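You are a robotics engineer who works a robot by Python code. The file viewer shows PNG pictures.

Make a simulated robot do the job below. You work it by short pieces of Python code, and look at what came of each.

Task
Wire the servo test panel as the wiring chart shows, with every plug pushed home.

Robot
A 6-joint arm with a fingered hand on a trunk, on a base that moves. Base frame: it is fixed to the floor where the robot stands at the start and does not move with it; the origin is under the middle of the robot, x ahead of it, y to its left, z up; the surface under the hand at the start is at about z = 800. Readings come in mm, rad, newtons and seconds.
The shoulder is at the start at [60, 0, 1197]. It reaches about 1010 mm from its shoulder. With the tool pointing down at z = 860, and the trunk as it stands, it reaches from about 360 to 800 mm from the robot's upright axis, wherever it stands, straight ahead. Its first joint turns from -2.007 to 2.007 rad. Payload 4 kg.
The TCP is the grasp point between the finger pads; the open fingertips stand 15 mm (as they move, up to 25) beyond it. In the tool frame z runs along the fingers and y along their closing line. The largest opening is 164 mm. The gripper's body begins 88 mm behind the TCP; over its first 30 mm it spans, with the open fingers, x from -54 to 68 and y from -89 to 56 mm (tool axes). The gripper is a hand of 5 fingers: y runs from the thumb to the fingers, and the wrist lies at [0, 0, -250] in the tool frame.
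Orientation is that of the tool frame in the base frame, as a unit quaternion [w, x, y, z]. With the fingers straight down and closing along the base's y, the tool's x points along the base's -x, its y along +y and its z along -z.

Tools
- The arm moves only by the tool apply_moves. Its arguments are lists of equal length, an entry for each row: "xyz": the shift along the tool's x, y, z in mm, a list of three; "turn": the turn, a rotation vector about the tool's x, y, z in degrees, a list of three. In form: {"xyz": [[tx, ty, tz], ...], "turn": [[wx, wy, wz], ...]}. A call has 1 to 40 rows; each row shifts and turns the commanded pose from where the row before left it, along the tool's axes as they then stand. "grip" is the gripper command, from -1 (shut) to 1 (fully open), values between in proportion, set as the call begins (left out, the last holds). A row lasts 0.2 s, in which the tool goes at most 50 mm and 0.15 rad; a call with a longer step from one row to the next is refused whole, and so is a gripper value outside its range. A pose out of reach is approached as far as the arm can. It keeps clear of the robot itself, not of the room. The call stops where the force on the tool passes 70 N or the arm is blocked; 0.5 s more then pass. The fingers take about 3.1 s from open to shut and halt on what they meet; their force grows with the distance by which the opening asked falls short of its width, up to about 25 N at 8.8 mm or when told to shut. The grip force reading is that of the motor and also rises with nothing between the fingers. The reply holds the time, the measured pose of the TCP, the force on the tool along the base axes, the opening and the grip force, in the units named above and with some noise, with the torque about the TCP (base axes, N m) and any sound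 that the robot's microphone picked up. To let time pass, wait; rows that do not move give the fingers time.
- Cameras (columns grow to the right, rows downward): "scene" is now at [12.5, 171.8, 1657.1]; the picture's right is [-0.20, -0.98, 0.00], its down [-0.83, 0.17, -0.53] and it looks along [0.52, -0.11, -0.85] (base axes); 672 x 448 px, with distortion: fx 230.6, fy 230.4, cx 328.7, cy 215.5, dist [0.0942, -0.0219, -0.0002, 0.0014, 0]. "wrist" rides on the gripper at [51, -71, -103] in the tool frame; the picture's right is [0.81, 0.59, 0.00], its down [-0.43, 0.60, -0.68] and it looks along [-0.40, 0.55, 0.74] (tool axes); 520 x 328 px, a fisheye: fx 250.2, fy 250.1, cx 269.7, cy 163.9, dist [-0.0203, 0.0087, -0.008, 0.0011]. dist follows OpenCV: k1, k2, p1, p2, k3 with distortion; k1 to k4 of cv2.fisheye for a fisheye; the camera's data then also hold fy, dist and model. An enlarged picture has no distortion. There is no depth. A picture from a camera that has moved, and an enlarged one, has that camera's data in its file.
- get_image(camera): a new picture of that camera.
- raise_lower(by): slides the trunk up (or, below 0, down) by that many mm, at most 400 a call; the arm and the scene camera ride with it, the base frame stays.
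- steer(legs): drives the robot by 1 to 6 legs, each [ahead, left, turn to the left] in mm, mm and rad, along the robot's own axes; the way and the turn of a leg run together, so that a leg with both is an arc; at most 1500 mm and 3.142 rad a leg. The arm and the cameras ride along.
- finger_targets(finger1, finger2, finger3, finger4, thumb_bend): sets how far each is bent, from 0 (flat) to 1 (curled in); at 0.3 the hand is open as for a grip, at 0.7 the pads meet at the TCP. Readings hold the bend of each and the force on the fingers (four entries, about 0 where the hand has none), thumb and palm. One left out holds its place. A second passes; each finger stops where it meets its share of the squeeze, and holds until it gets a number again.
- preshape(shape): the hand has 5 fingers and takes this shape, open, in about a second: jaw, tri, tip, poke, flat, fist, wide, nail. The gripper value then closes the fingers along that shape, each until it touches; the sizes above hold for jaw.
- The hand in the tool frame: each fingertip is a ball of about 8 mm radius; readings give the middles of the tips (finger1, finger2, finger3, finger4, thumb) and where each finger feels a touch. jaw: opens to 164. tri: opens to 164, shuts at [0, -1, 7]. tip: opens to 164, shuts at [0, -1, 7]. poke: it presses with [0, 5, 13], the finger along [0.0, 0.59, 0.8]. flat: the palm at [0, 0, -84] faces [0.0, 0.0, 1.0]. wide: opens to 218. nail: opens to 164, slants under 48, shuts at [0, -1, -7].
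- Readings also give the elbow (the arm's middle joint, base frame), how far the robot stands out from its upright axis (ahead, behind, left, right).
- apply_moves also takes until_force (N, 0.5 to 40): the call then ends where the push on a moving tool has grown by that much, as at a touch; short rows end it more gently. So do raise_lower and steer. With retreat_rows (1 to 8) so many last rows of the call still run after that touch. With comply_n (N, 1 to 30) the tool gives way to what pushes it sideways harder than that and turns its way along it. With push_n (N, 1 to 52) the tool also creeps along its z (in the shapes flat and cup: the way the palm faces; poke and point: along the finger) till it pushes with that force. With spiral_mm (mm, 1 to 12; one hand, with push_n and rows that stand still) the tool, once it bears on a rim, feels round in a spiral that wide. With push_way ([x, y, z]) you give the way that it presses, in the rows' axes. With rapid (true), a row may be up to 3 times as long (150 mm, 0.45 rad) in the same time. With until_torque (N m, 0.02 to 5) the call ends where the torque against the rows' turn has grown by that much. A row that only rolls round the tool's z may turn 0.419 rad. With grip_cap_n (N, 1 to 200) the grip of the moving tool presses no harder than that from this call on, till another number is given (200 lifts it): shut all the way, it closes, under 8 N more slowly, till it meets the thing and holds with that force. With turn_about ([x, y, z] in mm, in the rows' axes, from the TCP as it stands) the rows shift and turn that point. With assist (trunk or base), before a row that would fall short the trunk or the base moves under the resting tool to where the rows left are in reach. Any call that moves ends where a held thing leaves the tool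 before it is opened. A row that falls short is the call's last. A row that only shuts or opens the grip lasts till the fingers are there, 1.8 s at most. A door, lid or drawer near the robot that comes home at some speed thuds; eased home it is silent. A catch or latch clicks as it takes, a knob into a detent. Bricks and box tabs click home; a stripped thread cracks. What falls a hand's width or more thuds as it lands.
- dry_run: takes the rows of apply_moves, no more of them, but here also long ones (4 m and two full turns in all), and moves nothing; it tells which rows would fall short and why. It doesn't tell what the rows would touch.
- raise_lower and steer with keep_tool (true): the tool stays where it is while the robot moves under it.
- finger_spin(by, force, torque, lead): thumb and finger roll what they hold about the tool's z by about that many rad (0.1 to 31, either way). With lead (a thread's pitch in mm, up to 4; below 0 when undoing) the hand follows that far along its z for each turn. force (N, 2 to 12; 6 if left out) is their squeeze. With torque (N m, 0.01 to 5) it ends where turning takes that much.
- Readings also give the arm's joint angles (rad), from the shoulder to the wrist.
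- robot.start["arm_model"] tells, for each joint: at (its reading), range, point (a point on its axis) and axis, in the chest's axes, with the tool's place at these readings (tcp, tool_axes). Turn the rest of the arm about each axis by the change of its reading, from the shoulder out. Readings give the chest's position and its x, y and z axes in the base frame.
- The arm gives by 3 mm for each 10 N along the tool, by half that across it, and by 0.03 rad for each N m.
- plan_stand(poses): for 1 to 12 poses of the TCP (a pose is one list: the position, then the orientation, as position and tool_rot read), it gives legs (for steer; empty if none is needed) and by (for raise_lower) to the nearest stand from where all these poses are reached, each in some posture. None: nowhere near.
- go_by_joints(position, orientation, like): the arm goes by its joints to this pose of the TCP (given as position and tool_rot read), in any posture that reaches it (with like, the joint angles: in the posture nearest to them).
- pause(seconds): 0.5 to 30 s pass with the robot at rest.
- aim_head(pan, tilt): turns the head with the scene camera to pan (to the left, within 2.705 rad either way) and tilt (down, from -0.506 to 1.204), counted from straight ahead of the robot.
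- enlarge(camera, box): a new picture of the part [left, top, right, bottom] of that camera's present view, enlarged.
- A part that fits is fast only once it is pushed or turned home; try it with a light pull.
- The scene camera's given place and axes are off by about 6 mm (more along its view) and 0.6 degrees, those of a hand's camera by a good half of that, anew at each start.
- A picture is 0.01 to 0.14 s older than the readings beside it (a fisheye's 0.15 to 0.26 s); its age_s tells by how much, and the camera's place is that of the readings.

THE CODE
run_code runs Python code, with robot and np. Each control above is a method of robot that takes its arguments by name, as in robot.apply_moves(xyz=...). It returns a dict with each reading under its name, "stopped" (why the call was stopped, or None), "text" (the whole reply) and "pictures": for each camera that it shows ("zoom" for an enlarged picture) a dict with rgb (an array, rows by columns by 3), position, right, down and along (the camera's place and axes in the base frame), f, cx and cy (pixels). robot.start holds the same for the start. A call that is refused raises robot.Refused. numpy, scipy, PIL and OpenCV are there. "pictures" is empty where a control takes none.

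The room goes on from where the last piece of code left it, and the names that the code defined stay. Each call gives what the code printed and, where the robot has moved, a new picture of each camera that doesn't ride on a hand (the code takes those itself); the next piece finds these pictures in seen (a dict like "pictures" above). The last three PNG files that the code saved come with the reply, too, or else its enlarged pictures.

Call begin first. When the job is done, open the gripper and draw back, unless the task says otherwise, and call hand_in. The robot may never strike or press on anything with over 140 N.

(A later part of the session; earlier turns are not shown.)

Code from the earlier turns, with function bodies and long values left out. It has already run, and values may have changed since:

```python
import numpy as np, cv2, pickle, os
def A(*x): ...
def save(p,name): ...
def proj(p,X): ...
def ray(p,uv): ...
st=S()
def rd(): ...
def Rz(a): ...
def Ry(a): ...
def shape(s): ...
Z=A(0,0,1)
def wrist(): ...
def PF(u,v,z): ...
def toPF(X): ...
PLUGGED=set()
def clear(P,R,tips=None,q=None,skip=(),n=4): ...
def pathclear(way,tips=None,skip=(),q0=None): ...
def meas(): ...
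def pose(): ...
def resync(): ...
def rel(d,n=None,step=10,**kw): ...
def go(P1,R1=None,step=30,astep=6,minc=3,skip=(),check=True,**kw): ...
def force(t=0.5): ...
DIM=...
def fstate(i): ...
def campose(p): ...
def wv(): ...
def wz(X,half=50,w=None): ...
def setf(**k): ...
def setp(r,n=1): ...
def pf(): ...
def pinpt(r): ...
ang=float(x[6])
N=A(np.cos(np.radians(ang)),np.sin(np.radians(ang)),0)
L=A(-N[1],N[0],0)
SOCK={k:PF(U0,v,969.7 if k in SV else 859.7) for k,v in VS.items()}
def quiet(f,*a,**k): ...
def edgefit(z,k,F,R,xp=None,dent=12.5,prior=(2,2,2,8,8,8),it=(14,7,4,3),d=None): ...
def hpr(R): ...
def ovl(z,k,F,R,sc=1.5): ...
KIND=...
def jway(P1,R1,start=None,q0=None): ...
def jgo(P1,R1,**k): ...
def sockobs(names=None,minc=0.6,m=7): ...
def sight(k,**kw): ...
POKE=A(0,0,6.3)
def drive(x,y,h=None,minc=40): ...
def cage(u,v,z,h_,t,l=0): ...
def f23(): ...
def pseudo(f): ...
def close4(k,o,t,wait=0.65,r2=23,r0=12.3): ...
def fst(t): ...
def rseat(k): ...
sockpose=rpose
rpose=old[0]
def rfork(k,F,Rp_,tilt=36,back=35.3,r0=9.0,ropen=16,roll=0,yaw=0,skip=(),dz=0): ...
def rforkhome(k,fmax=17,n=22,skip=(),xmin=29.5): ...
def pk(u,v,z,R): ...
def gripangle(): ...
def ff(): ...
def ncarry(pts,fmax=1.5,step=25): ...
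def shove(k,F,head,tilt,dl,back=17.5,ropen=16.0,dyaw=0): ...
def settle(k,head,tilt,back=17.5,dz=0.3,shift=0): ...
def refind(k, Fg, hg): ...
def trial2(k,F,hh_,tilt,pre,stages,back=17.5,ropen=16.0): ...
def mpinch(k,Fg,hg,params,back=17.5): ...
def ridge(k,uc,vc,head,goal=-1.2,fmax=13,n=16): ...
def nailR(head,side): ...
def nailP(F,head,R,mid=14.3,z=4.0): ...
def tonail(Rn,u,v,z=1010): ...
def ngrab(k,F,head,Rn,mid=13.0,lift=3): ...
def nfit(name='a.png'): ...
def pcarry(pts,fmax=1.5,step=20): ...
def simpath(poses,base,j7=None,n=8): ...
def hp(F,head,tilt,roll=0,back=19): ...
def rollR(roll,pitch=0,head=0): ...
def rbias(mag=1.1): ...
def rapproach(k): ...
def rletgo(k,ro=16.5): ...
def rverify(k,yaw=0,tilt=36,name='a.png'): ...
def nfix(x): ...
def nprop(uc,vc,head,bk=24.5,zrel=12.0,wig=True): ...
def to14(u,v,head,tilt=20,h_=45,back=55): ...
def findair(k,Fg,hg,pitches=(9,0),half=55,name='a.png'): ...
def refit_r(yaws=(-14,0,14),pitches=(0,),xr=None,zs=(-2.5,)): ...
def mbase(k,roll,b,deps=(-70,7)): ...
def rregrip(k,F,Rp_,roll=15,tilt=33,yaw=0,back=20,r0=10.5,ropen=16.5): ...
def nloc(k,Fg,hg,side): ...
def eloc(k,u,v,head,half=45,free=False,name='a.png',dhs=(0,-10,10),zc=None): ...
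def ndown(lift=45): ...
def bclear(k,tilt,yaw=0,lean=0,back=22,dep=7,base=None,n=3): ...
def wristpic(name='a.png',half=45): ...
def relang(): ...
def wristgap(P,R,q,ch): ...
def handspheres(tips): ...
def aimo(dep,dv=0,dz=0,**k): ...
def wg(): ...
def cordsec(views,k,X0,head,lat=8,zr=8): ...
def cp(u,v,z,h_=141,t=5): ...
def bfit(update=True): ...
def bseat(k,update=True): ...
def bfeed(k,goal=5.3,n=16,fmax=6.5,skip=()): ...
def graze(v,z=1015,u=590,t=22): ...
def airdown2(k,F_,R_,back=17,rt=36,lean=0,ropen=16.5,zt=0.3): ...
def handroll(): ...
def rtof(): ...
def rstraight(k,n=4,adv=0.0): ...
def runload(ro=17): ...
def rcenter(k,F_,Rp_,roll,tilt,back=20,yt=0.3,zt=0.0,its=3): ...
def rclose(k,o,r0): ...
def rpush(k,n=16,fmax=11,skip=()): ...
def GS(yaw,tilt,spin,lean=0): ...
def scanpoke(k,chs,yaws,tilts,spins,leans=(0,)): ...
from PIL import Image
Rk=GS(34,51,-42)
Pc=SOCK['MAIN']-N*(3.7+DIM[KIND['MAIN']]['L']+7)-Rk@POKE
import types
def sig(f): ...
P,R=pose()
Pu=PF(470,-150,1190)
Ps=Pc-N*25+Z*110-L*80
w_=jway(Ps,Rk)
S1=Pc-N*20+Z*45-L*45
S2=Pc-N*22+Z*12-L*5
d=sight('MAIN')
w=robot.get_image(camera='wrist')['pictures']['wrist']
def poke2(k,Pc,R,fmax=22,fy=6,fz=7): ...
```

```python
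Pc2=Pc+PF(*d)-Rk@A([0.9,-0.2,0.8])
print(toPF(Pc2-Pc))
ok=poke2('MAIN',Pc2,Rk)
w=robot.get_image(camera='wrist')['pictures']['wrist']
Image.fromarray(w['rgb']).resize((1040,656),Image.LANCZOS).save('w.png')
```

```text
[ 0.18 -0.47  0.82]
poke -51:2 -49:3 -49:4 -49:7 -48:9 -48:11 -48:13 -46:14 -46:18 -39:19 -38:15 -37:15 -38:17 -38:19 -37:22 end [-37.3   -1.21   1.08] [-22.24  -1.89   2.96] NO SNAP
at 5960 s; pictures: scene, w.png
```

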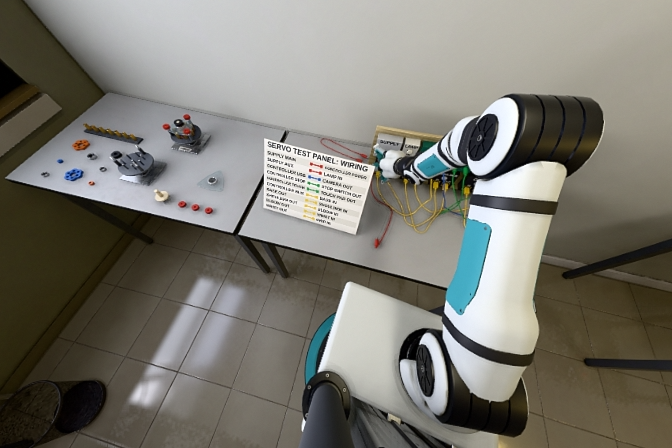

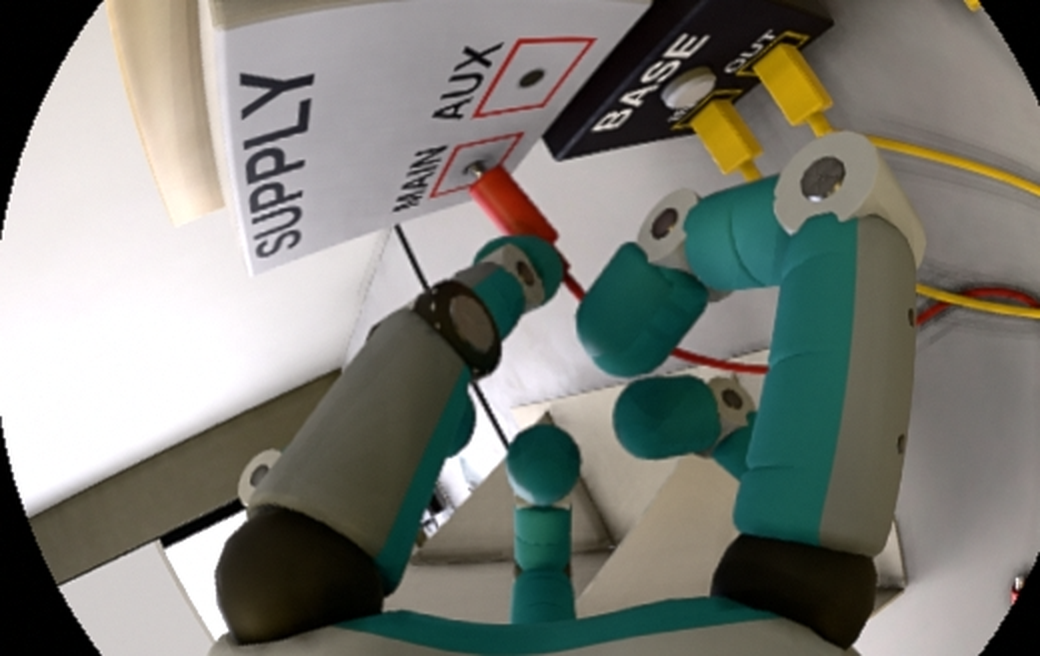

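```python
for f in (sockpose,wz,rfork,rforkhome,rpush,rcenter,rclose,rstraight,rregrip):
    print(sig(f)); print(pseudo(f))
F_,Rp_,im=sockpose('MAIN',4.0)
save(im,'a.png')
print(toPF(F_-st.T))
```

```text
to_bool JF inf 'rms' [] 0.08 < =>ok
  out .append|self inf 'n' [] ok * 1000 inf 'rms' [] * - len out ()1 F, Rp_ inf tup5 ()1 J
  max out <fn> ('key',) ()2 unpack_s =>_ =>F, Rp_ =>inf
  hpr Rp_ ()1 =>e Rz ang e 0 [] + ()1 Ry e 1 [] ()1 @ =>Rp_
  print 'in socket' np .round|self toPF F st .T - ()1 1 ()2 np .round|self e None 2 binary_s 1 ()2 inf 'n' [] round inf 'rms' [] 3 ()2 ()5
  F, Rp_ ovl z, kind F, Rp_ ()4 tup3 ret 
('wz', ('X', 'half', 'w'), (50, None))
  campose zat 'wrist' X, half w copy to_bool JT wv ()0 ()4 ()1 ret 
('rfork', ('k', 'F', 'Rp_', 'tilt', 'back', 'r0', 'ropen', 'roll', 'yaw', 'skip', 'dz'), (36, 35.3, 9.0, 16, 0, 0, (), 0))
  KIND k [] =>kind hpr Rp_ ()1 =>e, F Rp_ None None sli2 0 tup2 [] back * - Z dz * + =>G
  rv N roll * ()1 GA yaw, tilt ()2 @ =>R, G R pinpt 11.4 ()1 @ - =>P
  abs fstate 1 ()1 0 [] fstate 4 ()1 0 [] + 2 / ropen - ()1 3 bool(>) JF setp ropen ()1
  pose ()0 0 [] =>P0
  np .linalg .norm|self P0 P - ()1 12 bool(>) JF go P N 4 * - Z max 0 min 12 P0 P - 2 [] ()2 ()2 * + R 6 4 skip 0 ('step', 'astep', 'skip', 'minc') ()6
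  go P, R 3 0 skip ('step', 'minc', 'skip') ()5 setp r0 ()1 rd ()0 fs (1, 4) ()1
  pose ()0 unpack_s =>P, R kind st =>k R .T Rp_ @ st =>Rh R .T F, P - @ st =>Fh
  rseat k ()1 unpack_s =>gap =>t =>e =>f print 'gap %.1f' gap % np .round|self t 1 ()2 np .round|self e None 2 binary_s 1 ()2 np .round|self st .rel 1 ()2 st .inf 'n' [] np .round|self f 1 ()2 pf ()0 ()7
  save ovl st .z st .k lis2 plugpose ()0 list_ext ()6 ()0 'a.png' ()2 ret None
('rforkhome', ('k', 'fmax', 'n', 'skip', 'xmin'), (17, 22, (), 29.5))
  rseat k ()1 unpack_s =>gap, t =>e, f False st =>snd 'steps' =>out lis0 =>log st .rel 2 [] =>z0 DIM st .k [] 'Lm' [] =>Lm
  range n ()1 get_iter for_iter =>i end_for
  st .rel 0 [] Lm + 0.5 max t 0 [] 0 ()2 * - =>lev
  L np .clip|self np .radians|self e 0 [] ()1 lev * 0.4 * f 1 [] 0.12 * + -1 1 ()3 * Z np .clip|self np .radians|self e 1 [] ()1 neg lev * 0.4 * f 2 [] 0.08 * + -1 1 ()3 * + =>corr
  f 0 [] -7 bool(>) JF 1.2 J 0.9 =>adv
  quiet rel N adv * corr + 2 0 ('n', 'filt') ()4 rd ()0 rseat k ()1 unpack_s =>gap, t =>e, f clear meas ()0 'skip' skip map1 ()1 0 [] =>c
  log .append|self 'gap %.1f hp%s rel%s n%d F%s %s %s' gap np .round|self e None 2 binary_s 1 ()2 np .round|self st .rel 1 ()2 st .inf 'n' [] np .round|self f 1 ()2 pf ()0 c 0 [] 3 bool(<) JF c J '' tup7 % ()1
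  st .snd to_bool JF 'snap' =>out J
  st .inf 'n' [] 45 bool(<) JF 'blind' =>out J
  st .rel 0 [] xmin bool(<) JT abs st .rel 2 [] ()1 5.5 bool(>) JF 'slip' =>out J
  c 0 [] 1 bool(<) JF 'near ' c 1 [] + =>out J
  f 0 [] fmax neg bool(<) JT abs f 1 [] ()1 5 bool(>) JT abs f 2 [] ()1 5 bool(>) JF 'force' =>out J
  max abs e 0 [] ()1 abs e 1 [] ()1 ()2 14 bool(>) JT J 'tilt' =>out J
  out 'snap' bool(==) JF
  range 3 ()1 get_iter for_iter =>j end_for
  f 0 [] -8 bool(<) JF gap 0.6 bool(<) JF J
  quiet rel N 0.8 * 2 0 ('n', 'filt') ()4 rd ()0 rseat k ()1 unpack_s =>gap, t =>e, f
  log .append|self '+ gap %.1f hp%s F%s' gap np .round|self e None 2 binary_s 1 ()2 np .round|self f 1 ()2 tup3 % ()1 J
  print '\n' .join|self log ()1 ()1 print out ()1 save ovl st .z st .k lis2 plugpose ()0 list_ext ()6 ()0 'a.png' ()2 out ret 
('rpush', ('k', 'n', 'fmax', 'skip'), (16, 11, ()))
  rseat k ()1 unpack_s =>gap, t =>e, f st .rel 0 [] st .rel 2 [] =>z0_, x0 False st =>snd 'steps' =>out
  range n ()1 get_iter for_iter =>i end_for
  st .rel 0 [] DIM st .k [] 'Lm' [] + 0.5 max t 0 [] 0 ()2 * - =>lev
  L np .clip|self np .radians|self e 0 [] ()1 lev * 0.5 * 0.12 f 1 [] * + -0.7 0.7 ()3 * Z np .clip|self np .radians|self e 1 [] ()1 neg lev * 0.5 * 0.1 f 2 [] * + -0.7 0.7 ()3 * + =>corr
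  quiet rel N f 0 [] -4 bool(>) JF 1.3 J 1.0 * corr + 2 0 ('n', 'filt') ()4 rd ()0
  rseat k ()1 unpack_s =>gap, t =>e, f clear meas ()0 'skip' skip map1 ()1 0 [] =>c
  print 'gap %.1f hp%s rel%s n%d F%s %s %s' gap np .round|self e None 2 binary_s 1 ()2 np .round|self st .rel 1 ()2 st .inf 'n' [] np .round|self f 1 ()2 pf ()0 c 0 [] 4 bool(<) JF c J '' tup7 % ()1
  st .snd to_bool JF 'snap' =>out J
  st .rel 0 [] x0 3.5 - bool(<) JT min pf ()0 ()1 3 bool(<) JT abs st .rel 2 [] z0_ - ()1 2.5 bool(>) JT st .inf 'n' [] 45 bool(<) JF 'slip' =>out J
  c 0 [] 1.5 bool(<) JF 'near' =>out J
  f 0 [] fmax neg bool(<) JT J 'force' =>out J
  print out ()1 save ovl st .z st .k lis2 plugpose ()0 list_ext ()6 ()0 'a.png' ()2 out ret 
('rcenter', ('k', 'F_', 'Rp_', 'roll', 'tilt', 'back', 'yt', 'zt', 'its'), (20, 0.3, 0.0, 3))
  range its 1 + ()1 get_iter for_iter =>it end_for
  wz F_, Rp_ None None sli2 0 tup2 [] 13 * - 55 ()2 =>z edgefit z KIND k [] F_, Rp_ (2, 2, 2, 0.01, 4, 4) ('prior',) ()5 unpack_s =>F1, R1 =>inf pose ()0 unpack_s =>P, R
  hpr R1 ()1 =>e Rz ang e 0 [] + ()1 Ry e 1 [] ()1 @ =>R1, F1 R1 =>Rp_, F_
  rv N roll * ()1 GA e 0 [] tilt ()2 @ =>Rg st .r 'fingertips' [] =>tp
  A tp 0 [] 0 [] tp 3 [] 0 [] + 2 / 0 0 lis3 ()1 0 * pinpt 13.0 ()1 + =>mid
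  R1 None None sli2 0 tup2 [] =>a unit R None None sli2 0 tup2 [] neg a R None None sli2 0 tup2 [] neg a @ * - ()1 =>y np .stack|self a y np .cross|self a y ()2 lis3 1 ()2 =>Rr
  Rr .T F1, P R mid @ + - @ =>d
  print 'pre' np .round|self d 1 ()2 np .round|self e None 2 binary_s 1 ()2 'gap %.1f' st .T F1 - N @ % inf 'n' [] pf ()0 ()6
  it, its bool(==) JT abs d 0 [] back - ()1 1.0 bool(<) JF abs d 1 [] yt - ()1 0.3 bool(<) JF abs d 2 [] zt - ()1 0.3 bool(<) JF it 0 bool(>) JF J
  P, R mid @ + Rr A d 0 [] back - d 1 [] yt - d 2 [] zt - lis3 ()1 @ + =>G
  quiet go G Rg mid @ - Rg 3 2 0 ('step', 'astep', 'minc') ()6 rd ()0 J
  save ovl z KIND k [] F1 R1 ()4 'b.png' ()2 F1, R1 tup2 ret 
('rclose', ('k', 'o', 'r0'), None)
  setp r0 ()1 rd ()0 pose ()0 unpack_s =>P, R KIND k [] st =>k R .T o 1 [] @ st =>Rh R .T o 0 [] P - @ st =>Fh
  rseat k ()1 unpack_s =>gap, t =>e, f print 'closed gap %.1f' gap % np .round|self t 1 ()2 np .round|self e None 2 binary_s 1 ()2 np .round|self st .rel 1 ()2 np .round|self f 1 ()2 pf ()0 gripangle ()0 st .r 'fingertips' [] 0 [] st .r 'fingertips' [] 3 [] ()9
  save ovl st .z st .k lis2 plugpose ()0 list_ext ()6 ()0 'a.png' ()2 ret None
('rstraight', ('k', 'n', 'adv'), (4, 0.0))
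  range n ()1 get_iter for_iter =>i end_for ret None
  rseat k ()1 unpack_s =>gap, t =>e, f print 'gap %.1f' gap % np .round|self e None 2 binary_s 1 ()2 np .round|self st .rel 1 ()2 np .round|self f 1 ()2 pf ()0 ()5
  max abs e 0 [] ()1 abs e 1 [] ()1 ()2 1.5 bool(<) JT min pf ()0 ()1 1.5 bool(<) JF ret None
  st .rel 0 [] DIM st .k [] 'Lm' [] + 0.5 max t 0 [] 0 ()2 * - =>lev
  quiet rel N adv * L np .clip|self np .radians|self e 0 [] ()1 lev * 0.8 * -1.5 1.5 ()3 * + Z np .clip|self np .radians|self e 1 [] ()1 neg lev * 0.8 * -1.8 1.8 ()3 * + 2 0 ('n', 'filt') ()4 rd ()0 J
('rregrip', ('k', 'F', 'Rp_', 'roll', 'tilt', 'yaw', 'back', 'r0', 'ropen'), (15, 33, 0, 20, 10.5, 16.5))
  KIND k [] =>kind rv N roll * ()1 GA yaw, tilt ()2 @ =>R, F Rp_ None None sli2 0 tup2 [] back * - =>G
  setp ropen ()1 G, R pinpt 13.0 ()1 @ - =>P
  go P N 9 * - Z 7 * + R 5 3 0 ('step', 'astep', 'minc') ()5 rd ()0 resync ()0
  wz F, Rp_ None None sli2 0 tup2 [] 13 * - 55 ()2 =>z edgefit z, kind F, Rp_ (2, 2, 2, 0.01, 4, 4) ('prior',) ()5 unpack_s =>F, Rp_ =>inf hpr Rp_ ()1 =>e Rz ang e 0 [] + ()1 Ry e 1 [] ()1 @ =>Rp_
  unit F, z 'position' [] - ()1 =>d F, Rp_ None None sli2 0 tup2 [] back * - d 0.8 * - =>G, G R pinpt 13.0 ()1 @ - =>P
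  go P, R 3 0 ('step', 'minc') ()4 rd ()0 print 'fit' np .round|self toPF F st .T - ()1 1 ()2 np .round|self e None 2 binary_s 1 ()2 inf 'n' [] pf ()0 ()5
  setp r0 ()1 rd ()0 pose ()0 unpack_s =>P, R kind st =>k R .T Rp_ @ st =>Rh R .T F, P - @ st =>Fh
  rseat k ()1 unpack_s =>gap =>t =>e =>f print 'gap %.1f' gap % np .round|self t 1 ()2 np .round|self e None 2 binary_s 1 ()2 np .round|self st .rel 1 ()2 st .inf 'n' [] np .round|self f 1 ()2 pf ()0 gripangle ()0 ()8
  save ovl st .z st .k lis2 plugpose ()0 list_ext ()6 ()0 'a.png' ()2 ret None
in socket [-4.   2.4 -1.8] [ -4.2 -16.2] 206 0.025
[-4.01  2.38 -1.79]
at 5960 s; pictures: a.png
```

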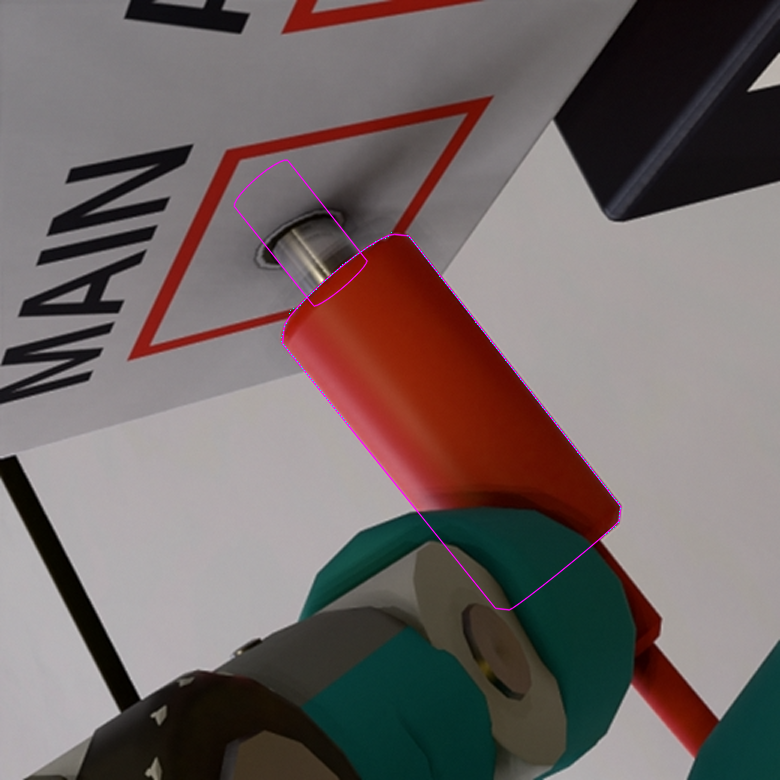

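```python
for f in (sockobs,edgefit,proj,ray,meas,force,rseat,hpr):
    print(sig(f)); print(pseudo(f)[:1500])
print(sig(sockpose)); print(pseudo(sockpose)[:900])
print(force(), st.r['finger forces'])
```

```text
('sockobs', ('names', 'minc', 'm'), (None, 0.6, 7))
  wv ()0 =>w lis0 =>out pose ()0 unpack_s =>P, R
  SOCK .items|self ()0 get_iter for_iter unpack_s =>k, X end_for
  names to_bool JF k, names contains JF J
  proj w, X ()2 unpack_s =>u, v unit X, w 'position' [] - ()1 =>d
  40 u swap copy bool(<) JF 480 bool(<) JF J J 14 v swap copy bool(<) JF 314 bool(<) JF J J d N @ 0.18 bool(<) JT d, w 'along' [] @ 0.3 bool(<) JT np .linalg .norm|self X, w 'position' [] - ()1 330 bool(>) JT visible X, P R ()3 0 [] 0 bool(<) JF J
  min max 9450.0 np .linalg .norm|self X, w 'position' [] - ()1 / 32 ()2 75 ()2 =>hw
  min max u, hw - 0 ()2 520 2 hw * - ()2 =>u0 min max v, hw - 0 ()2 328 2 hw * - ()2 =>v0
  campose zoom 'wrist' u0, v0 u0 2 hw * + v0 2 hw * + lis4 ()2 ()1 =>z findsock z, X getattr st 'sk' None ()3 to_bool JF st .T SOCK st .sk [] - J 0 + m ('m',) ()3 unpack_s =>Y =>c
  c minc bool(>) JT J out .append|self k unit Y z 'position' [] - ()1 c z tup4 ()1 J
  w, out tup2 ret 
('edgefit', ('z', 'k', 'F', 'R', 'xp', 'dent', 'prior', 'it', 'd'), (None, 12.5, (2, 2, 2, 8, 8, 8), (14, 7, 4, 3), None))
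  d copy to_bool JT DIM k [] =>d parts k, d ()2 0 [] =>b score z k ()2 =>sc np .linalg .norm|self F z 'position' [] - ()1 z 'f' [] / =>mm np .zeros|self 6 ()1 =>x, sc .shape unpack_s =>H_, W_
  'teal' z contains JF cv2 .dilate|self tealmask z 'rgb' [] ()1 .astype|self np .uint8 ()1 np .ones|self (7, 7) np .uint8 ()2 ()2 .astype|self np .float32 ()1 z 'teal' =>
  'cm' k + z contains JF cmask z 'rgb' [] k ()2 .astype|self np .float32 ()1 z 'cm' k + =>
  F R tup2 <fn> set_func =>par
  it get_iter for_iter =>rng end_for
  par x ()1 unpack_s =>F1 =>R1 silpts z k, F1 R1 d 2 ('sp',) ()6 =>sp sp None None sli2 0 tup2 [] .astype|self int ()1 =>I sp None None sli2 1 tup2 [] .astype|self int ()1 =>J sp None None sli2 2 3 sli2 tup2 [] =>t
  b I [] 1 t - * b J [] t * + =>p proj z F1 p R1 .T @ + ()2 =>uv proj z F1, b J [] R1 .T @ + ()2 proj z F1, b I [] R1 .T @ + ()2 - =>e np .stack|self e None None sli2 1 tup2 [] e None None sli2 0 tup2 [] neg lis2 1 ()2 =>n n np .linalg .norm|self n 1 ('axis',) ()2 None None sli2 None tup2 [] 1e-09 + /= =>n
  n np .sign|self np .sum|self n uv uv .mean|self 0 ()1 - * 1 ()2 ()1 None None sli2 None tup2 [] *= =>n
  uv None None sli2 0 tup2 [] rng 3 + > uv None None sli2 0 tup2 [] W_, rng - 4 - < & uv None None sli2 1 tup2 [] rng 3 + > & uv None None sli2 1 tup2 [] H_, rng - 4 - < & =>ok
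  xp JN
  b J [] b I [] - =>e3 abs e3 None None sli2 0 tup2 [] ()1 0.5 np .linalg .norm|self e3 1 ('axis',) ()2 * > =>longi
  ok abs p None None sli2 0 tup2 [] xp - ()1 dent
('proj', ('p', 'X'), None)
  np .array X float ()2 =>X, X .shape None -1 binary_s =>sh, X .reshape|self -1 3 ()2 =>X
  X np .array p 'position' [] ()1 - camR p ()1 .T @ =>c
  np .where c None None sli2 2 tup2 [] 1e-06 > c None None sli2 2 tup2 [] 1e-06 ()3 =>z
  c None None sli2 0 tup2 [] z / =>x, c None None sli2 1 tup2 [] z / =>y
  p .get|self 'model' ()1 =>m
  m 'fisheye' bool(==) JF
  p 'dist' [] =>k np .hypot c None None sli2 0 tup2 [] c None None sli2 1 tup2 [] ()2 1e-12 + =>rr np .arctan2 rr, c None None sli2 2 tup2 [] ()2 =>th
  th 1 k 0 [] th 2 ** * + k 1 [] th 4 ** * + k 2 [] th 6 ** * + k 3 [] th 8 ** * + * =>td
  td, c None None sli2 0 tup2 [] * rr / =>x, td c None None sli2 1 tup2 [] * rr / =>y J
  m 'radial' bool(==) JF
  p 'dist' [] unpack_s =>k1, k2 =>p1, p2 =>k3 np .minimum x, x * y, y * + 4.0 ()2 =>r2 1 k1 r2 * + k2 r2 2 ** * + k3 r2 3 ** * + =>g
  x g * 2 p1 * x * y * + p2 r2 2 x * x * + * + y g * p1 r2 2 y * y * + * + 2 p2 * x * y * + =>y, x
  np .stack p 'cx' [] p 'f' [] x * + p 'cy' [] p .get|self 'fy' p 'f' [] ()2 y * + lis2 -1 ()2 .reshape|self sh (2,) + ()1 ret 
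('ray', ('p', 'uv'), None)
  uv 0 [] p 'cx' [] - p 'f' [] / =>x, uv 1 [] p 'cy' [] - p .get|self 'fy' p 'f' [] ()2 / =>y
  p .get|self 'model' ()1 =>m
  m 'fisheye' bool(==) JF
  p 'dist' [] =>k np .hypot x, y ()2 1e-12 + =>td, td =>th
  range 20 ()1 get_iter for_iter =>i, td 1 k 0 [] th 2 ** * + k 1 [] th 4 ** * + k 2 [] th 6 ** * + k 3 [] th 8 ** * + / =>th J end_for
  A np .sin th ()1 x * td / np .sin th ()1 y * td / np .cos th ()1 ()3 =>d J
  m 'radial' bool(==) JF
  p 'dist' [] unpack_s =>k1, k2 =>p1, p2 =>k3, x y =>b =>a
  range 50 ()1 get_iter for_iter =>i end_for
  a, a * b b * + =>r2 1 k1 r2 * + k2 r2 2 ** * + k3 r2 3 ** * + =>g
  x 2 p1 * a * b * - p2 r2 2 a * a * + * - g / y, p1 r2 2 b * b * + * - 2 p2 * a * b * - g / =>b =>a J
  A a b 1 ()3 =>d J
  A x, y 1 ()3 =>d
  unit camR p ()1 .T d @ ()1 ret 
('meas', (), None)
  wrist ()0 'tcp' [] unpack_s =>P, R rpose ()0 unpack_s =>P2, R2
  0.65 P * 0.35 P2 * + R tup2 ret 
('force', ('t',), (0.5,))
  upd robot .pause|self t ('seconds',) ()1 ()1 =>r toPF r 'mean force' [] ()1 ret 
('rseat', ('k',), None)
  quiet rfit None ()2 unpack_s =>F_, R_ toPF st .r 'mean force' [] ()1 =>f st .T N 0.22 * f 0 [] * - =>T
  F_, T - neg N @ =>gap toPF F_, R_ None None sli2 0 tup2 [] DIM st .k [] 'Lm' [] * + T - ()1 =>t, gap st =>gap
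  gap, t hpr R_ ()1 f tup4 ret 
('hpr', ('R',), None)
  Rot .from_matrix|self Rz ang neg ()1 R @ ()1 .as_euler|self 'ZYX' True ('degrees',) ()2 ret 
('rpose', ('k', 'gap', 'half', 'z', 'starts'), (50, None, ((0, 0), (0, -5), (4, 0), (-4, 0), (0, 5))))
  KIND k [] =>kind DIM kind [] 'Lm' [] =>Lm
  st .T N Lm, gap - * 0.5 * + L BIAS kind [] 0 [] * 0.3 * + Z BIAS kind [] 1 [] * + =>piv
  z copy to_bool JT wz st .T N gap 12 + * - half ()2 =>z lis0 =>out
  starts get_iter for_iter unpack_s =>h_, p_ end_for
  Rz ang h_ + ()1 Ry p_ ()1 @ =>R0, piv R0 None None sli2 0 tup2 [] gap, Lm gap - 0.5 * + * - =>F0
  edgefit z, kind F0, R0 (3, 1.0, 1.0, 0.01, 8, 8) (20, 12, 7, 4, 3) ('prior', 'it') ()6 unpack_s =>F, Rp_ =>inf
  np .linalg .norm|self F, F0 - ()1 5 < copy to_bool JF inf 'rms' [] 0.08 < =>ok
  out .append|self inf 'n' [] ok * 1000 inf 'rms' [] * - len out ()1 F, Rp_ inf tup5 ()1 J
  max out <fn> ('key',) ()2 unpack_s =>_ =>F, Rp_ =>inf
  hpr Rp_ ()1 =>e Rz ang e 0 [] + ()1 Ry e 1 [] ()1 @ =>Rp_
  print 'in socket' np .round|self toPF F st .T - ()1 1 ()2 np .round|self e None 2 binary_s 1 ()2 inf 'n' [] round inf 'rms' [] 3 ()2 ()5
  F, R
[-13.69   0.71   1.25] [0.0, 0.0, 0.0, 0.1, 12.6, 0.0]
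at 5961 s; pictures: scene
```

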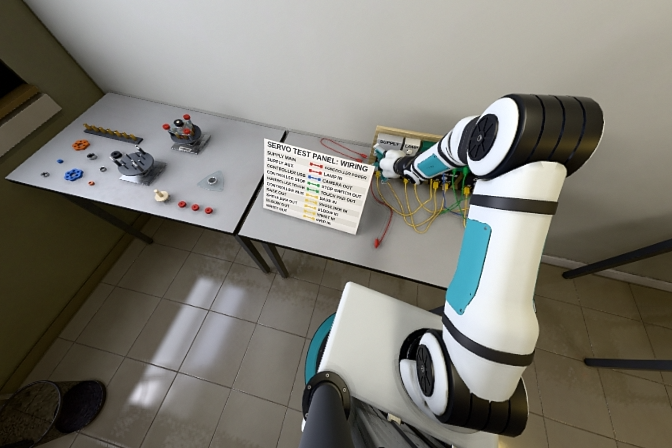

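```python
def thumbstate(k,gap=4.0,show=False):
    f=force(); P,Rm=meas()
    th=toPF(P+Rm@A(st.r['fingertips'][4])-st.T)
    F_,Rp_,im=quiet(sockpose,k,gap)
    e=hpr(Rp_); 
    rel_=Rp_.T@(P+Rm@A(st.r['fingertips'][4])-F_)
    print('th',np.round(th,1),'F',np.round(toPF(F_-st.T),1),'hp',np.round(e[:2],1),'ball in plug',np.round(rel_,1),'f',np.round(f,1),st.r['fingertips'][4],'SND' if st.snd else '')
    if show: save(im,'a.png')
    return th,F_,Rp_,f,rel_
st.snd=False
thumbstate('MAIN')
for i in range(4):
    quiet(rel,-N*2,n=2,filt=0)
    th,F_,Rp_,f,rl=thumbstate('MAIN')
    if f[0]>-7.5: break
for i in range(3):
    quiet(rel,Z*1.5,n=2,filt=0)
    th,F_,Rp_,f,rl=thumbstate('MAIN',show=True)
```

```text
th [-39.1  -0.9   2.6] F [-5.7  3.  -2.9] hp [ -4.2 -15.5] ball in plug [-30.4  -6.3  14.1] f [-11.   -0.1   2. ] [-0.2, -3.6, 7.6] 
th [-39.8   0.4   2.8] F [-6.1  3.5 -3.2] hp [ -2.5 -13.6] ball in plug [-31.2  -4.6  13.7] f [-7.3  0.   2.5] [-0.8, -2.1, 7.4] 
th [-39.6  -0.5   3.4] F [-0.5  1.2  0.1] hp [ -9.3 -16.4] ball in plug [-35.8  -8.1  14. ] f [-3.7 -0.3  1.1] [-0.1, -1.7, 6.6] 
th [-38.9   1.1   4.5] F [-0.1  3.6 -1.5] hp [-0.2 -7.6] ball in plug [-37.7  -2.5  11.1] f [-2.  -0.8  1.4] [-0.4, -1.6, 7.0] 
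th [-39.    2.    5.8] F [-0.   2.7 -1.6] hp [-1.5 -6.1] ball in plug [-37.9  -1.7  11.6] f [-1.2 -0.6  0.3] [-0.9, -1.0, 6.5]
at 5966 s; pictures: scene, a.png
```

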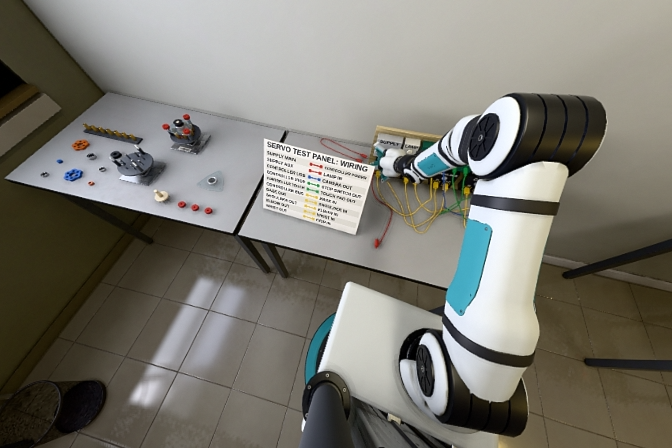

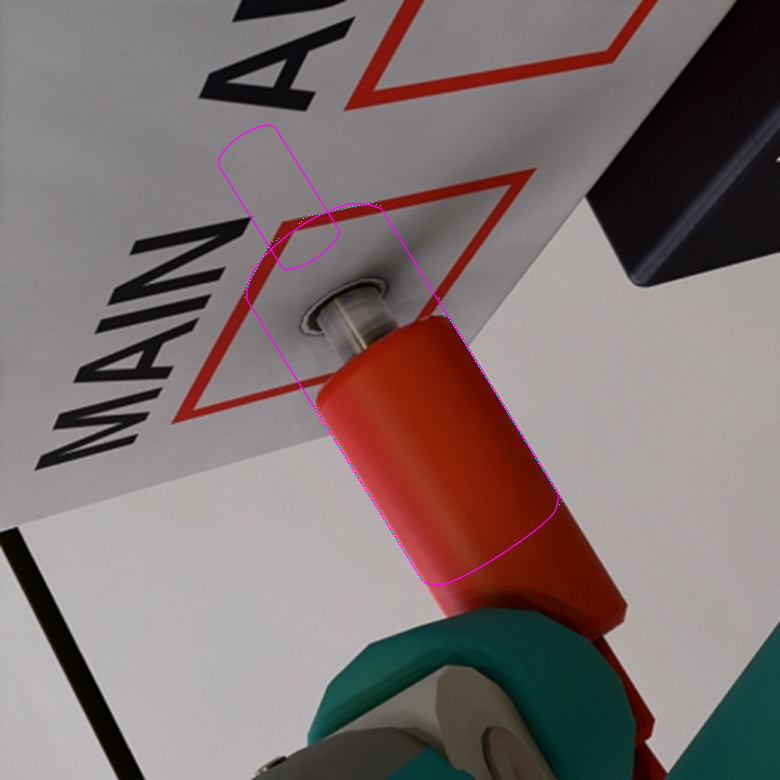

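```python
def plugin_fit(k,gap,hp=(0,-8),half=50):
    kind=KIND[k]; Lm=DIM[kind]['Lm']
    z=wz(st.T-N*(gap+14),half)
    out=[]
    for g in (gap-1.5,gap,gap+1.5):
        R0=Rz(ang+hp[0])@Ry(hp[1])
        piv=st.T+N*(Lm-g)*0.5+st.off
        F0=piv-R0[:,0]*(g+(Lm-g)*0.5)
        F,Rp,inf=edgefit(z,kind,F0,R0,prior=(1.5,1,1,0.01,6,6),it=(14,7,4,3))
        out.append((inf['n']-1000*inf['rms']*0.3,len(out),F,Rp,inf))
    _,_,F,Rp,inf=max(out)
    e=hpr(Rp); Rp=Rz(ang+e[0])@Ry(e[1])
    return F,Rp,inf,z
st.off=L*2.0-Z*0.6
def thumbstate(k,show=True):
    f=force(); P,Rm=meas()
    B=P+Rm@A(st.r['fingertips'][4]); th=toPF(B-st.T)
    F_,Rp_,inf,z=plugin_fit(k,st.gap,st.hp)
    e=hpr(Rp_); st.hp=e[:2]; st.gap=float((st.T-F_)@N)
    rel_=Rp_.T@(B-F_)
    print('th',np.round(th,1),'F',np.round(toPF(F_-st.T),1),'hp',np.round(e[:2],1),inf['n'],'ball',np.round(rel_,1),'f',np.round(f,1),st.r['fingertips'][4],'SND' if st.snd else '')
    if show: save(ovl(z,KIND[k],F_,Rp_),'a.png')
    return th,F_,Rp_,f,rel_
st.gap=6.5; st.hp=(-2,-8)
o=thumbstate('MAIN')
```

```text
th [-38.8   2.2   5.8] F [-9.7  2.5 -2.4] hp [-3.3 -7.3] 202 ball [-27.7  -2.   11.7] f [-1.  -0.4  0. ] [-0.9, -1.0, 6.5]
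at 5967 s; pictures: scene, a.png
```

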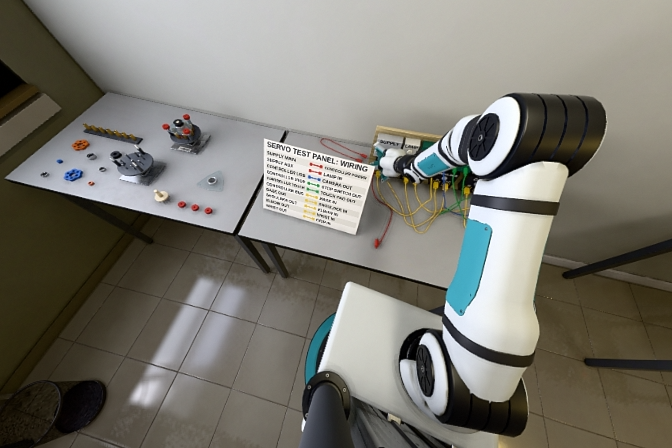

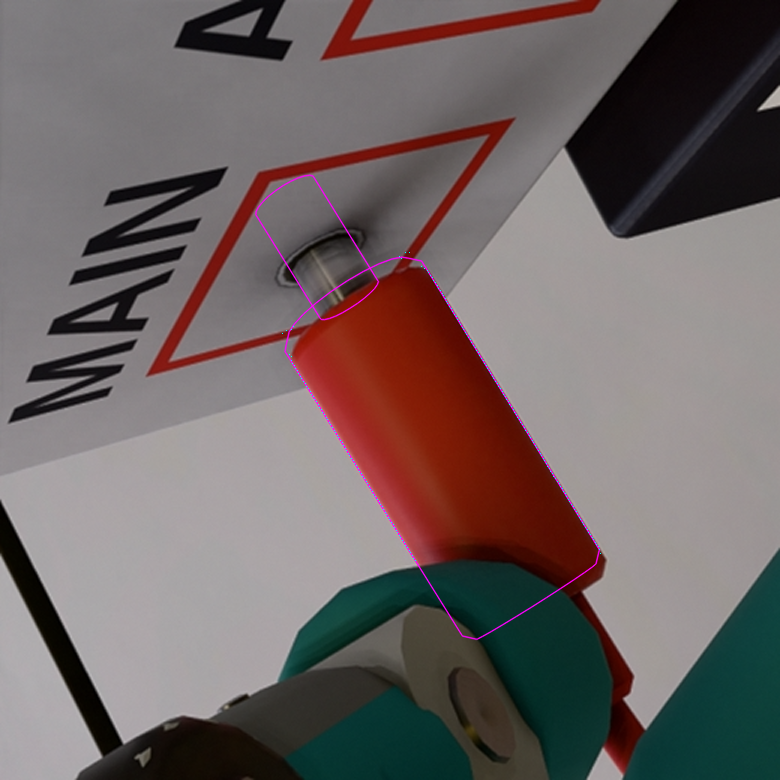

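```python
print(toPF(st.T-SOCK['MAIN']))
w=wv(); print(toPF(w['position']), toPF(pose()[0]), toPF(meas()[0]), toPF(wrist()['tcp'][0]))
z=wz(SOCK['MAIN']-N*5-L*10,75)
img=z['rgb'].copy()
for k in ('MAIN','AUX'):
    for X,c in ((SOCK[k],(0,255,0)),(SOCK[k]+st.T-SOCK['MAIN'],(255,0,255))):
        u,v=proj(z,X); cv2.circle(img,(int(u),int(v)),4,c,1)
P,Rm=meas(); B=P+Rm@A(st.r['fingertips'][4]); u,v=proj(z,B); rr=8*z['f']/np.linalg.norm(B-z['position']); cv2.circle(img,(int(u),int(v)),int(rr),(255,255,0),1)
save(img,'a.png'); print(img.shape,z['f'])
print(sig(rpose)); print(pseudo(wrist)); print(pseudo(campose)); print(pseudo(wv))
```

```text
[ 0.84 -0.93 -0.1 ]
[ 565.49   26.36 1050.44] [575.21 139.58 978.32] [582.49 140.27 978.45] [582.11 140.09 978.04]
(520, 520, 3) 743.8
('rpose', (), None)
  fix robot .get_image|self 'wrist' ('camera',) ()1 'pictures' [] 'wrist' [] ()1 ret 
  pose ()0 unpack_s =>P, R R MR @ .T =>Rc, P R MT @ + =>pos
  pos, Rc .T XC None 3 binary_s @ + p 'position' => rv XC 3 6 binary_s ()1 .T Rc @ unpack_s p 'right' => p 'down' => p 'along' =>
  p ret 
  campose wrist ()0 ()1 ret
at 5967 s; pictures: a.png
```

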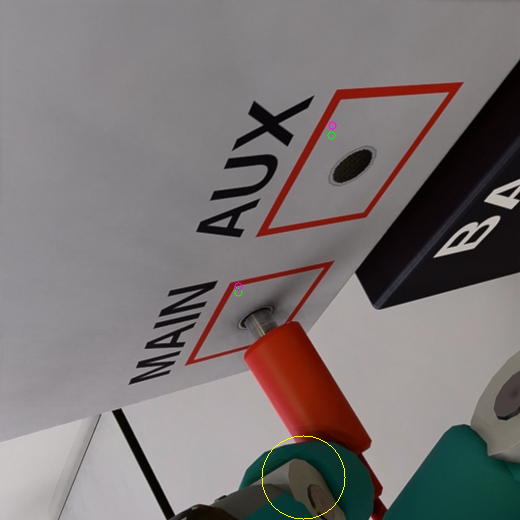

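```python
rd(); resync(); print(toPF(pose()[0]))
st.sk=None; sight('MAIN')
st.off=0*L
st.gap=5.5; st.hp=(-2,-7)
o=thumbstate('MAIN')
o=thumbstate('MAIN')
```

```text
[582.52 140.17 978.55]
no sight
th [-37.5   0.9   4.2] F [-2.7  1.9 -1.9] hp [-4.4 -8.2] 250 ball [-33.4  -3.6  11. ] f [-0.4 -0.6  0.8] [0.2, -0.4, 7.7] 
th [-37.6   0.9   4.2] F [-2.6  1.9 -2. ] hp [-4.5 -8.3] 250 ball [-33.5  -3.7  11.1] f [-0.  -0.7  1.2] [0.2, -0.4, 7.7]
at 5968 s; pictures: scene, a.png
```

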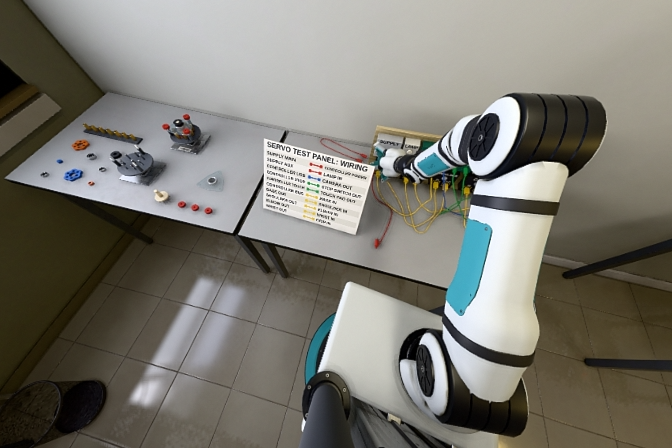

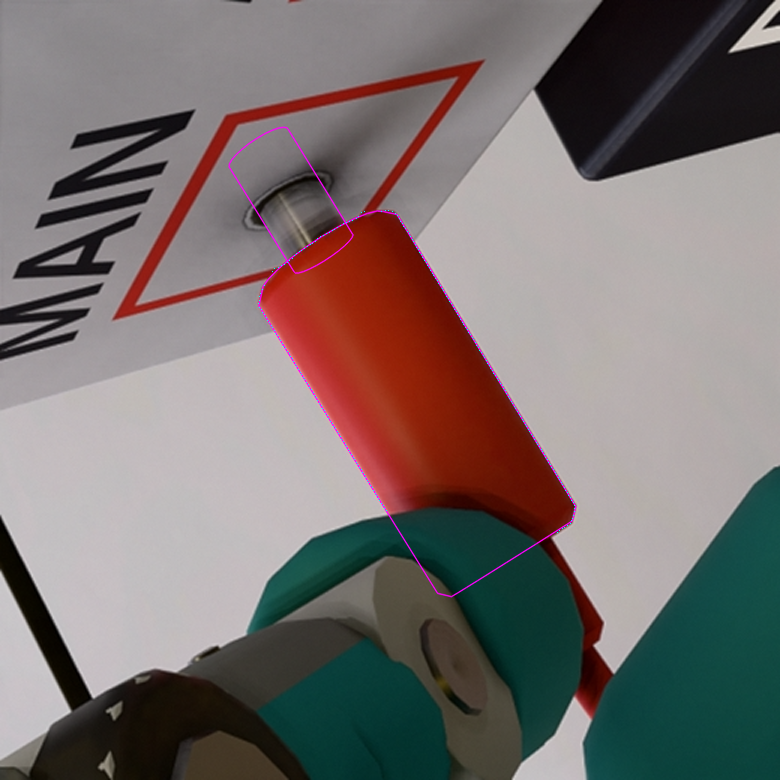

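```python
quiet(rel,Z*5-N*1.5,n=4,filt=0); o=thumbstate('MAIN')
fl=sorted([(int(v.__code__.co_filename[4:]),k) for k,v in globals().items() if isinstance(v,types.FunctionType) and v.__code__.co_filename.startswith('code') and v.__code__.co_filename[4:].isdigit()])
print([x for x in fl if x[0]>380])
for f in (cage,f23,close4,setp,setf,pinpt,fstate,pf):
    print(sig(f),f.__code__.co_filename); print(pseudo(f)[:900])
```

```text
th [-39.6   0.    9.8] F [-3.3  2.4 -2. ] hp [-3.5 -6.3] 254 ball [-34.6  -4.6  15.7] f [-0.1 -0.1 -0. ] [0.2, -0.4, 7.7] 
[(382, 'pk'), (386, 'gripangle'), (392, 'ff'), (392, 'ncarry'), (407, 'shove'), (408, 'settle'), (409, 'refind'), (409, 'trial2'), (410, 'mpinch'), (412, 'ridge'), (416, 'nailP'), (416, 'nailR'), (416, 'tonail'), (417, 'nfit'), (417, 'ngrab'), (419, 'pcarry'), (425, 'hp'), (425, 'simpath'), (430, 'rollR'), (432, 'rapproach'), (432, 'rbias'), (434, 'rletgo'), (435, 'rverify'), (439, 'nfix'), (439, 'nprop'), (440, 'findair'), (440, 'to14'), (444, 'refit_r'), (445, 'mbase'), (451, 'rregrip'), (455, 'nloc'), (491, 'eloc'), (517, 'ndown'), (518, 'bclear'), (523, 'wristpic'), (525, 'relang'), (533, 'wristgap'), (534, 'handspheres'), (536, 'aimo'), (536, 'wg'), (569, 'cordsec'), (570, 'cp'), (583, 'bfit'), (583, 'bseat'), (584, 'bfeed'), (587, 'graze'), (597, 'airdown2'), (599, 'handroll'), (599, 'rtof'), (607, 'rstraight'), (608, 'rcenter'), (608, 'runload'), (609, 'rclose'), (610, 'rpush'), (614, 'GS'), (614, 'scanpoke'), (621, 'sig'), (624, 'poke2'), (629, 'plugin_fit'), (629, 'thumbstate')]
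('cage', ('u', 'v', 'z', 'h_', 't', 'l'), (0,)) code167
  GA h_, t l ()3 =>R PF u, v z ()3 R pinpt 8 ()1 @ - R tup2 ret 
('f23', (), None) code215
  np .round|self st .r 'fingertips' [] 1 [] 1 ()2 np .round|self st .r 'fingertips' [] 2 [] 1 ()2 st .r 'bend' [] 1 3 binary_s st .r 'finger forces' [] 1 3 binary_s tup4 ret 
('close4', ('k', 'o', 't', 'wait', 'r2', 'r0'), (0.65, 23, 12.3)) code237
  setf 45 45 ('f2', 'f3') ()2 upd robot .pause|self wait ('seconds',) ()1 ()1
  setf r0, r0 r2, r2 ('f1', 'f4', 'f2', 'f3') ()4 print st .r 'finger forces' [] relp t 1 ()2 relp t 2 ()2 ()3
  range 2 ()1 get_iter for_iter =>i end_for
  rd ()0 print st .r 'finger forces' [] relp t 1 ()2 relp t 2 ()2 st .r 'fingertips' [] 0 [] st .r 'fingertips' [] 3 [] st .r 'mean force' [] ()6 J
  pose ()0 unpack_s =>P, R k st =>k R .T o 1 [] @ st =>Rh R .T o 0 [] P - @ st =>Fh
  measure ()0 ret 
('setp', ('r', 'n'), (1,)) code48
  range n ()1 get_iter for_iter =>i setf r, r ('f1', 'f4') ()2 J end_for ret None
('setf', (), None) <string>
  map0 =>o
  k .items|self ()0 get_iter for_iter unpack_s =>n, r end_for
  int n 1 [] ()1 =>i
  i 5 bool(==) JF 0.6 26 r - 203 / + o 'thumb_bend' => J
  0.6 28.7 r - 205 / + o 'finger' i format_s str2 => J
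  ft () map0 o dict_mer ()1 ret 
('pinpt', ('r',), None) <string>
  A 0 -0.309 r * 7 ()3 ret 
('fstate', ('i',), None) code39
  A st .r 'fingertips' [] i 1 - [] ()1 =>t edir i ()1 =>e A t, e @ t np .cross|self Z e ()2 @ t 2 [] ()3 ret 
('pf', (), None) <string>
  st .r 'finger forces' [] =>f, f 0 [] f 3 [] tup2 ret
at 5970 s; pictures: scene, a.png
```

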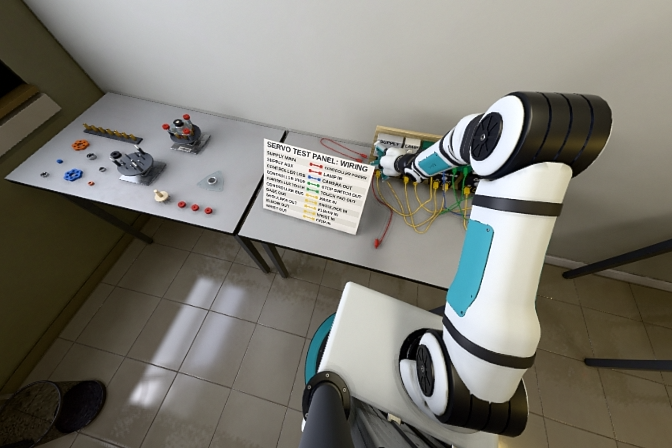

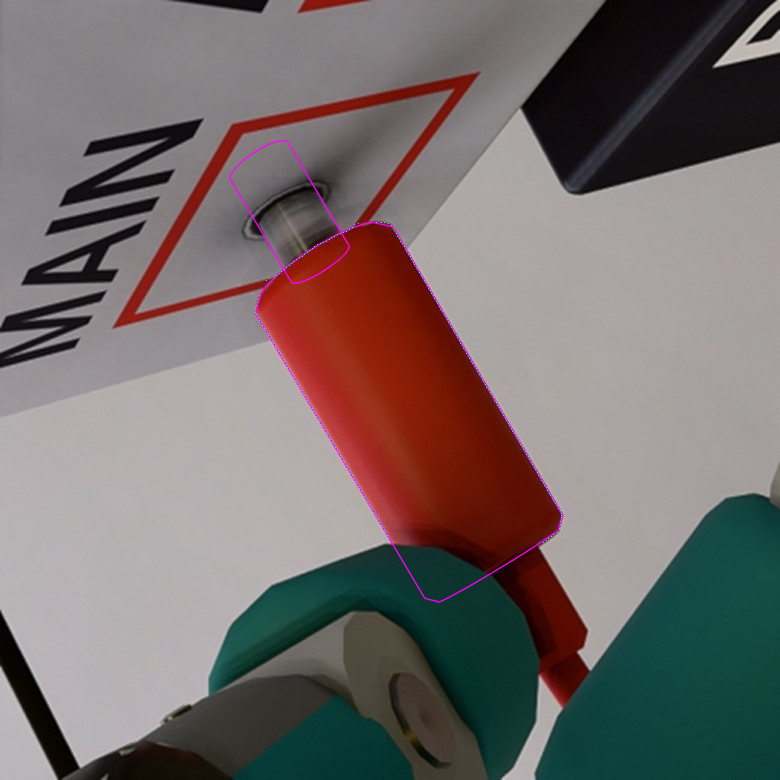

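```python
def ballgo(th,step=3):
    P,R=pose(); B=P+R@A(st.r['fingertips'][4])
    d=st.T+PF(*th)-B
    quiet(rel,d,step=step,filt=0)
Rk_=pose()[1]
for th in ((-70,1.5,5),(-70,1.5,-8),(-50,1.5,-8)):
    Pq=st.T+PF(*th)-Rk_@POKE
    print(th,clear(Pq,Rk_,skip=('plugMAIN',))[:2])
ballgo((-55,1.0,10)); ballgo((-68,1.5,0)); ballgo((-68,1.5,-9)); o=thumbstate('MAIN')
st.snd=False
for u in (-62,-58,-55,-53):
    ballgo((u,1.5,-8.3),2); o=thumbstate('MAIN')
    if o[3][0]<-3.5: break
```

```text
(-70, 1.5, 5) [(11.5, 'chart', 'f3l0'), (60.3, 'upper', 'f5l2')]
(-70, 1.5, -8) [(14.5, 'chart', 'palm'), (60.3, 'upper', 'f5l2')]
(-50, 1.5, -8) [(24.5, 'chart', 'palm'), (40.3, 'upper', 'f5l2')]
th [-68.3   1.9  -9.4] F [-3.4  1.4 -1.2] hp [-4.8 -7. ] 282 ball [-65.3  -4.9  -0.3] f [-0.2 -0.1 -0. ] [0.2, -0.4, 7.7] 
th [-63.8   1.1  -6.7] F [-2.8  1.7 -1.2] hp [-4.6 -6.8] 291 ball [-61.   -5.5   1.9] f [-0.8  0.1 -0.2] [0.3, 0.2, 6.5] 
th [-60.    0.7  -6.6] F [-2.4  1.3 -0.5] hp [-1.3 -2.2] 299 ball [-57.8  -1.9  -3.9] f [-1.5  0.4 -0.5] [-0.4, 0.5, 5.0] 
th [-53.9   2.3 -10.2] F [-2.7  0.8 -0. ] hp [-0.5 -1.2] 306 ball [-51.5   1.   -9.1] f [-1.9  0.3 -0.8] [-0.2, 0.2, 7.7] 
th [-54.7   0.2  -8.2] F [-2.6  1.1  0. ] hp [1.6 0.7] 296 ball [-52.    0.5  -8.9] f [-1.4  0.2 -0.6] [0.2, 0.4, 5.9]
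at 5981 s; pictures: scene, a.png
```

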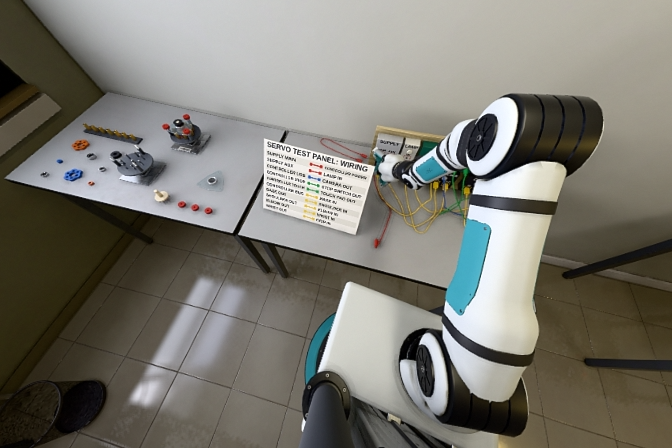

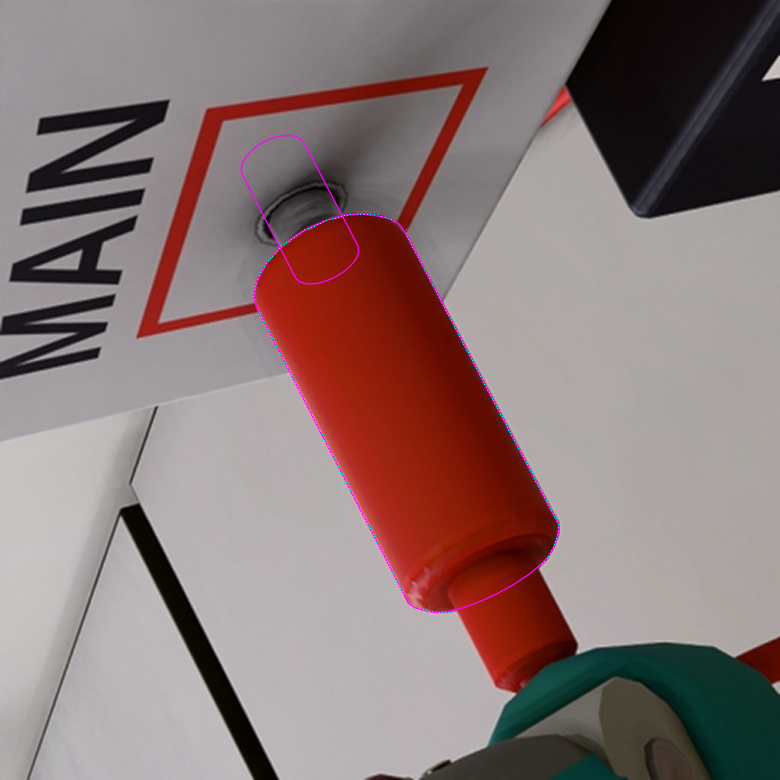

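```python
for i in range(4):
    quiet(rel,N*1.7+Z*1.4,n=2,filt=0); o=thumbstate('MAIN')
    if o[3][0]<-5 or abs(st.hp[1])>7 or abs(st.hp[0])>7 or st.snd: break
```

```text
th [-53.6   0.4  -5. ] F [-2.9  1.  -0.7] hp [2.9 3. ] 295 ball [-50.4   2.1  -7. ] f [-1.9  0.1 -0.7] [-0.2, 0.2, 5.2] 
th [-50.9  -0.3  -3.7] F [-2.   0.9 -0. ] hp [4.1 4.8] 297 ball [-48.3   2.4  -7.8] f [-2.5  0.3 -0.8] [-0.5, -0.4, 7.0] 
th [-49.2  -0.1  -3.9] F [-2.   1.   0.6] hp [4.2 5.2] 296 ball [-46.6   2.4  -8.7] f [-3.   0.2 -0.8] [0.2, -0.4, 6.7] 
th [-50.2  -0.5  -1.4] F [-1.8  1.2  0.7] hp [4.8 6.8] 296 ball [-47.8   2.4  -7.9] f [-4.  -0.1 -0.7] [0.3, 0.7, 5.5]
at 5986 s; pictures: scene, a.png
```

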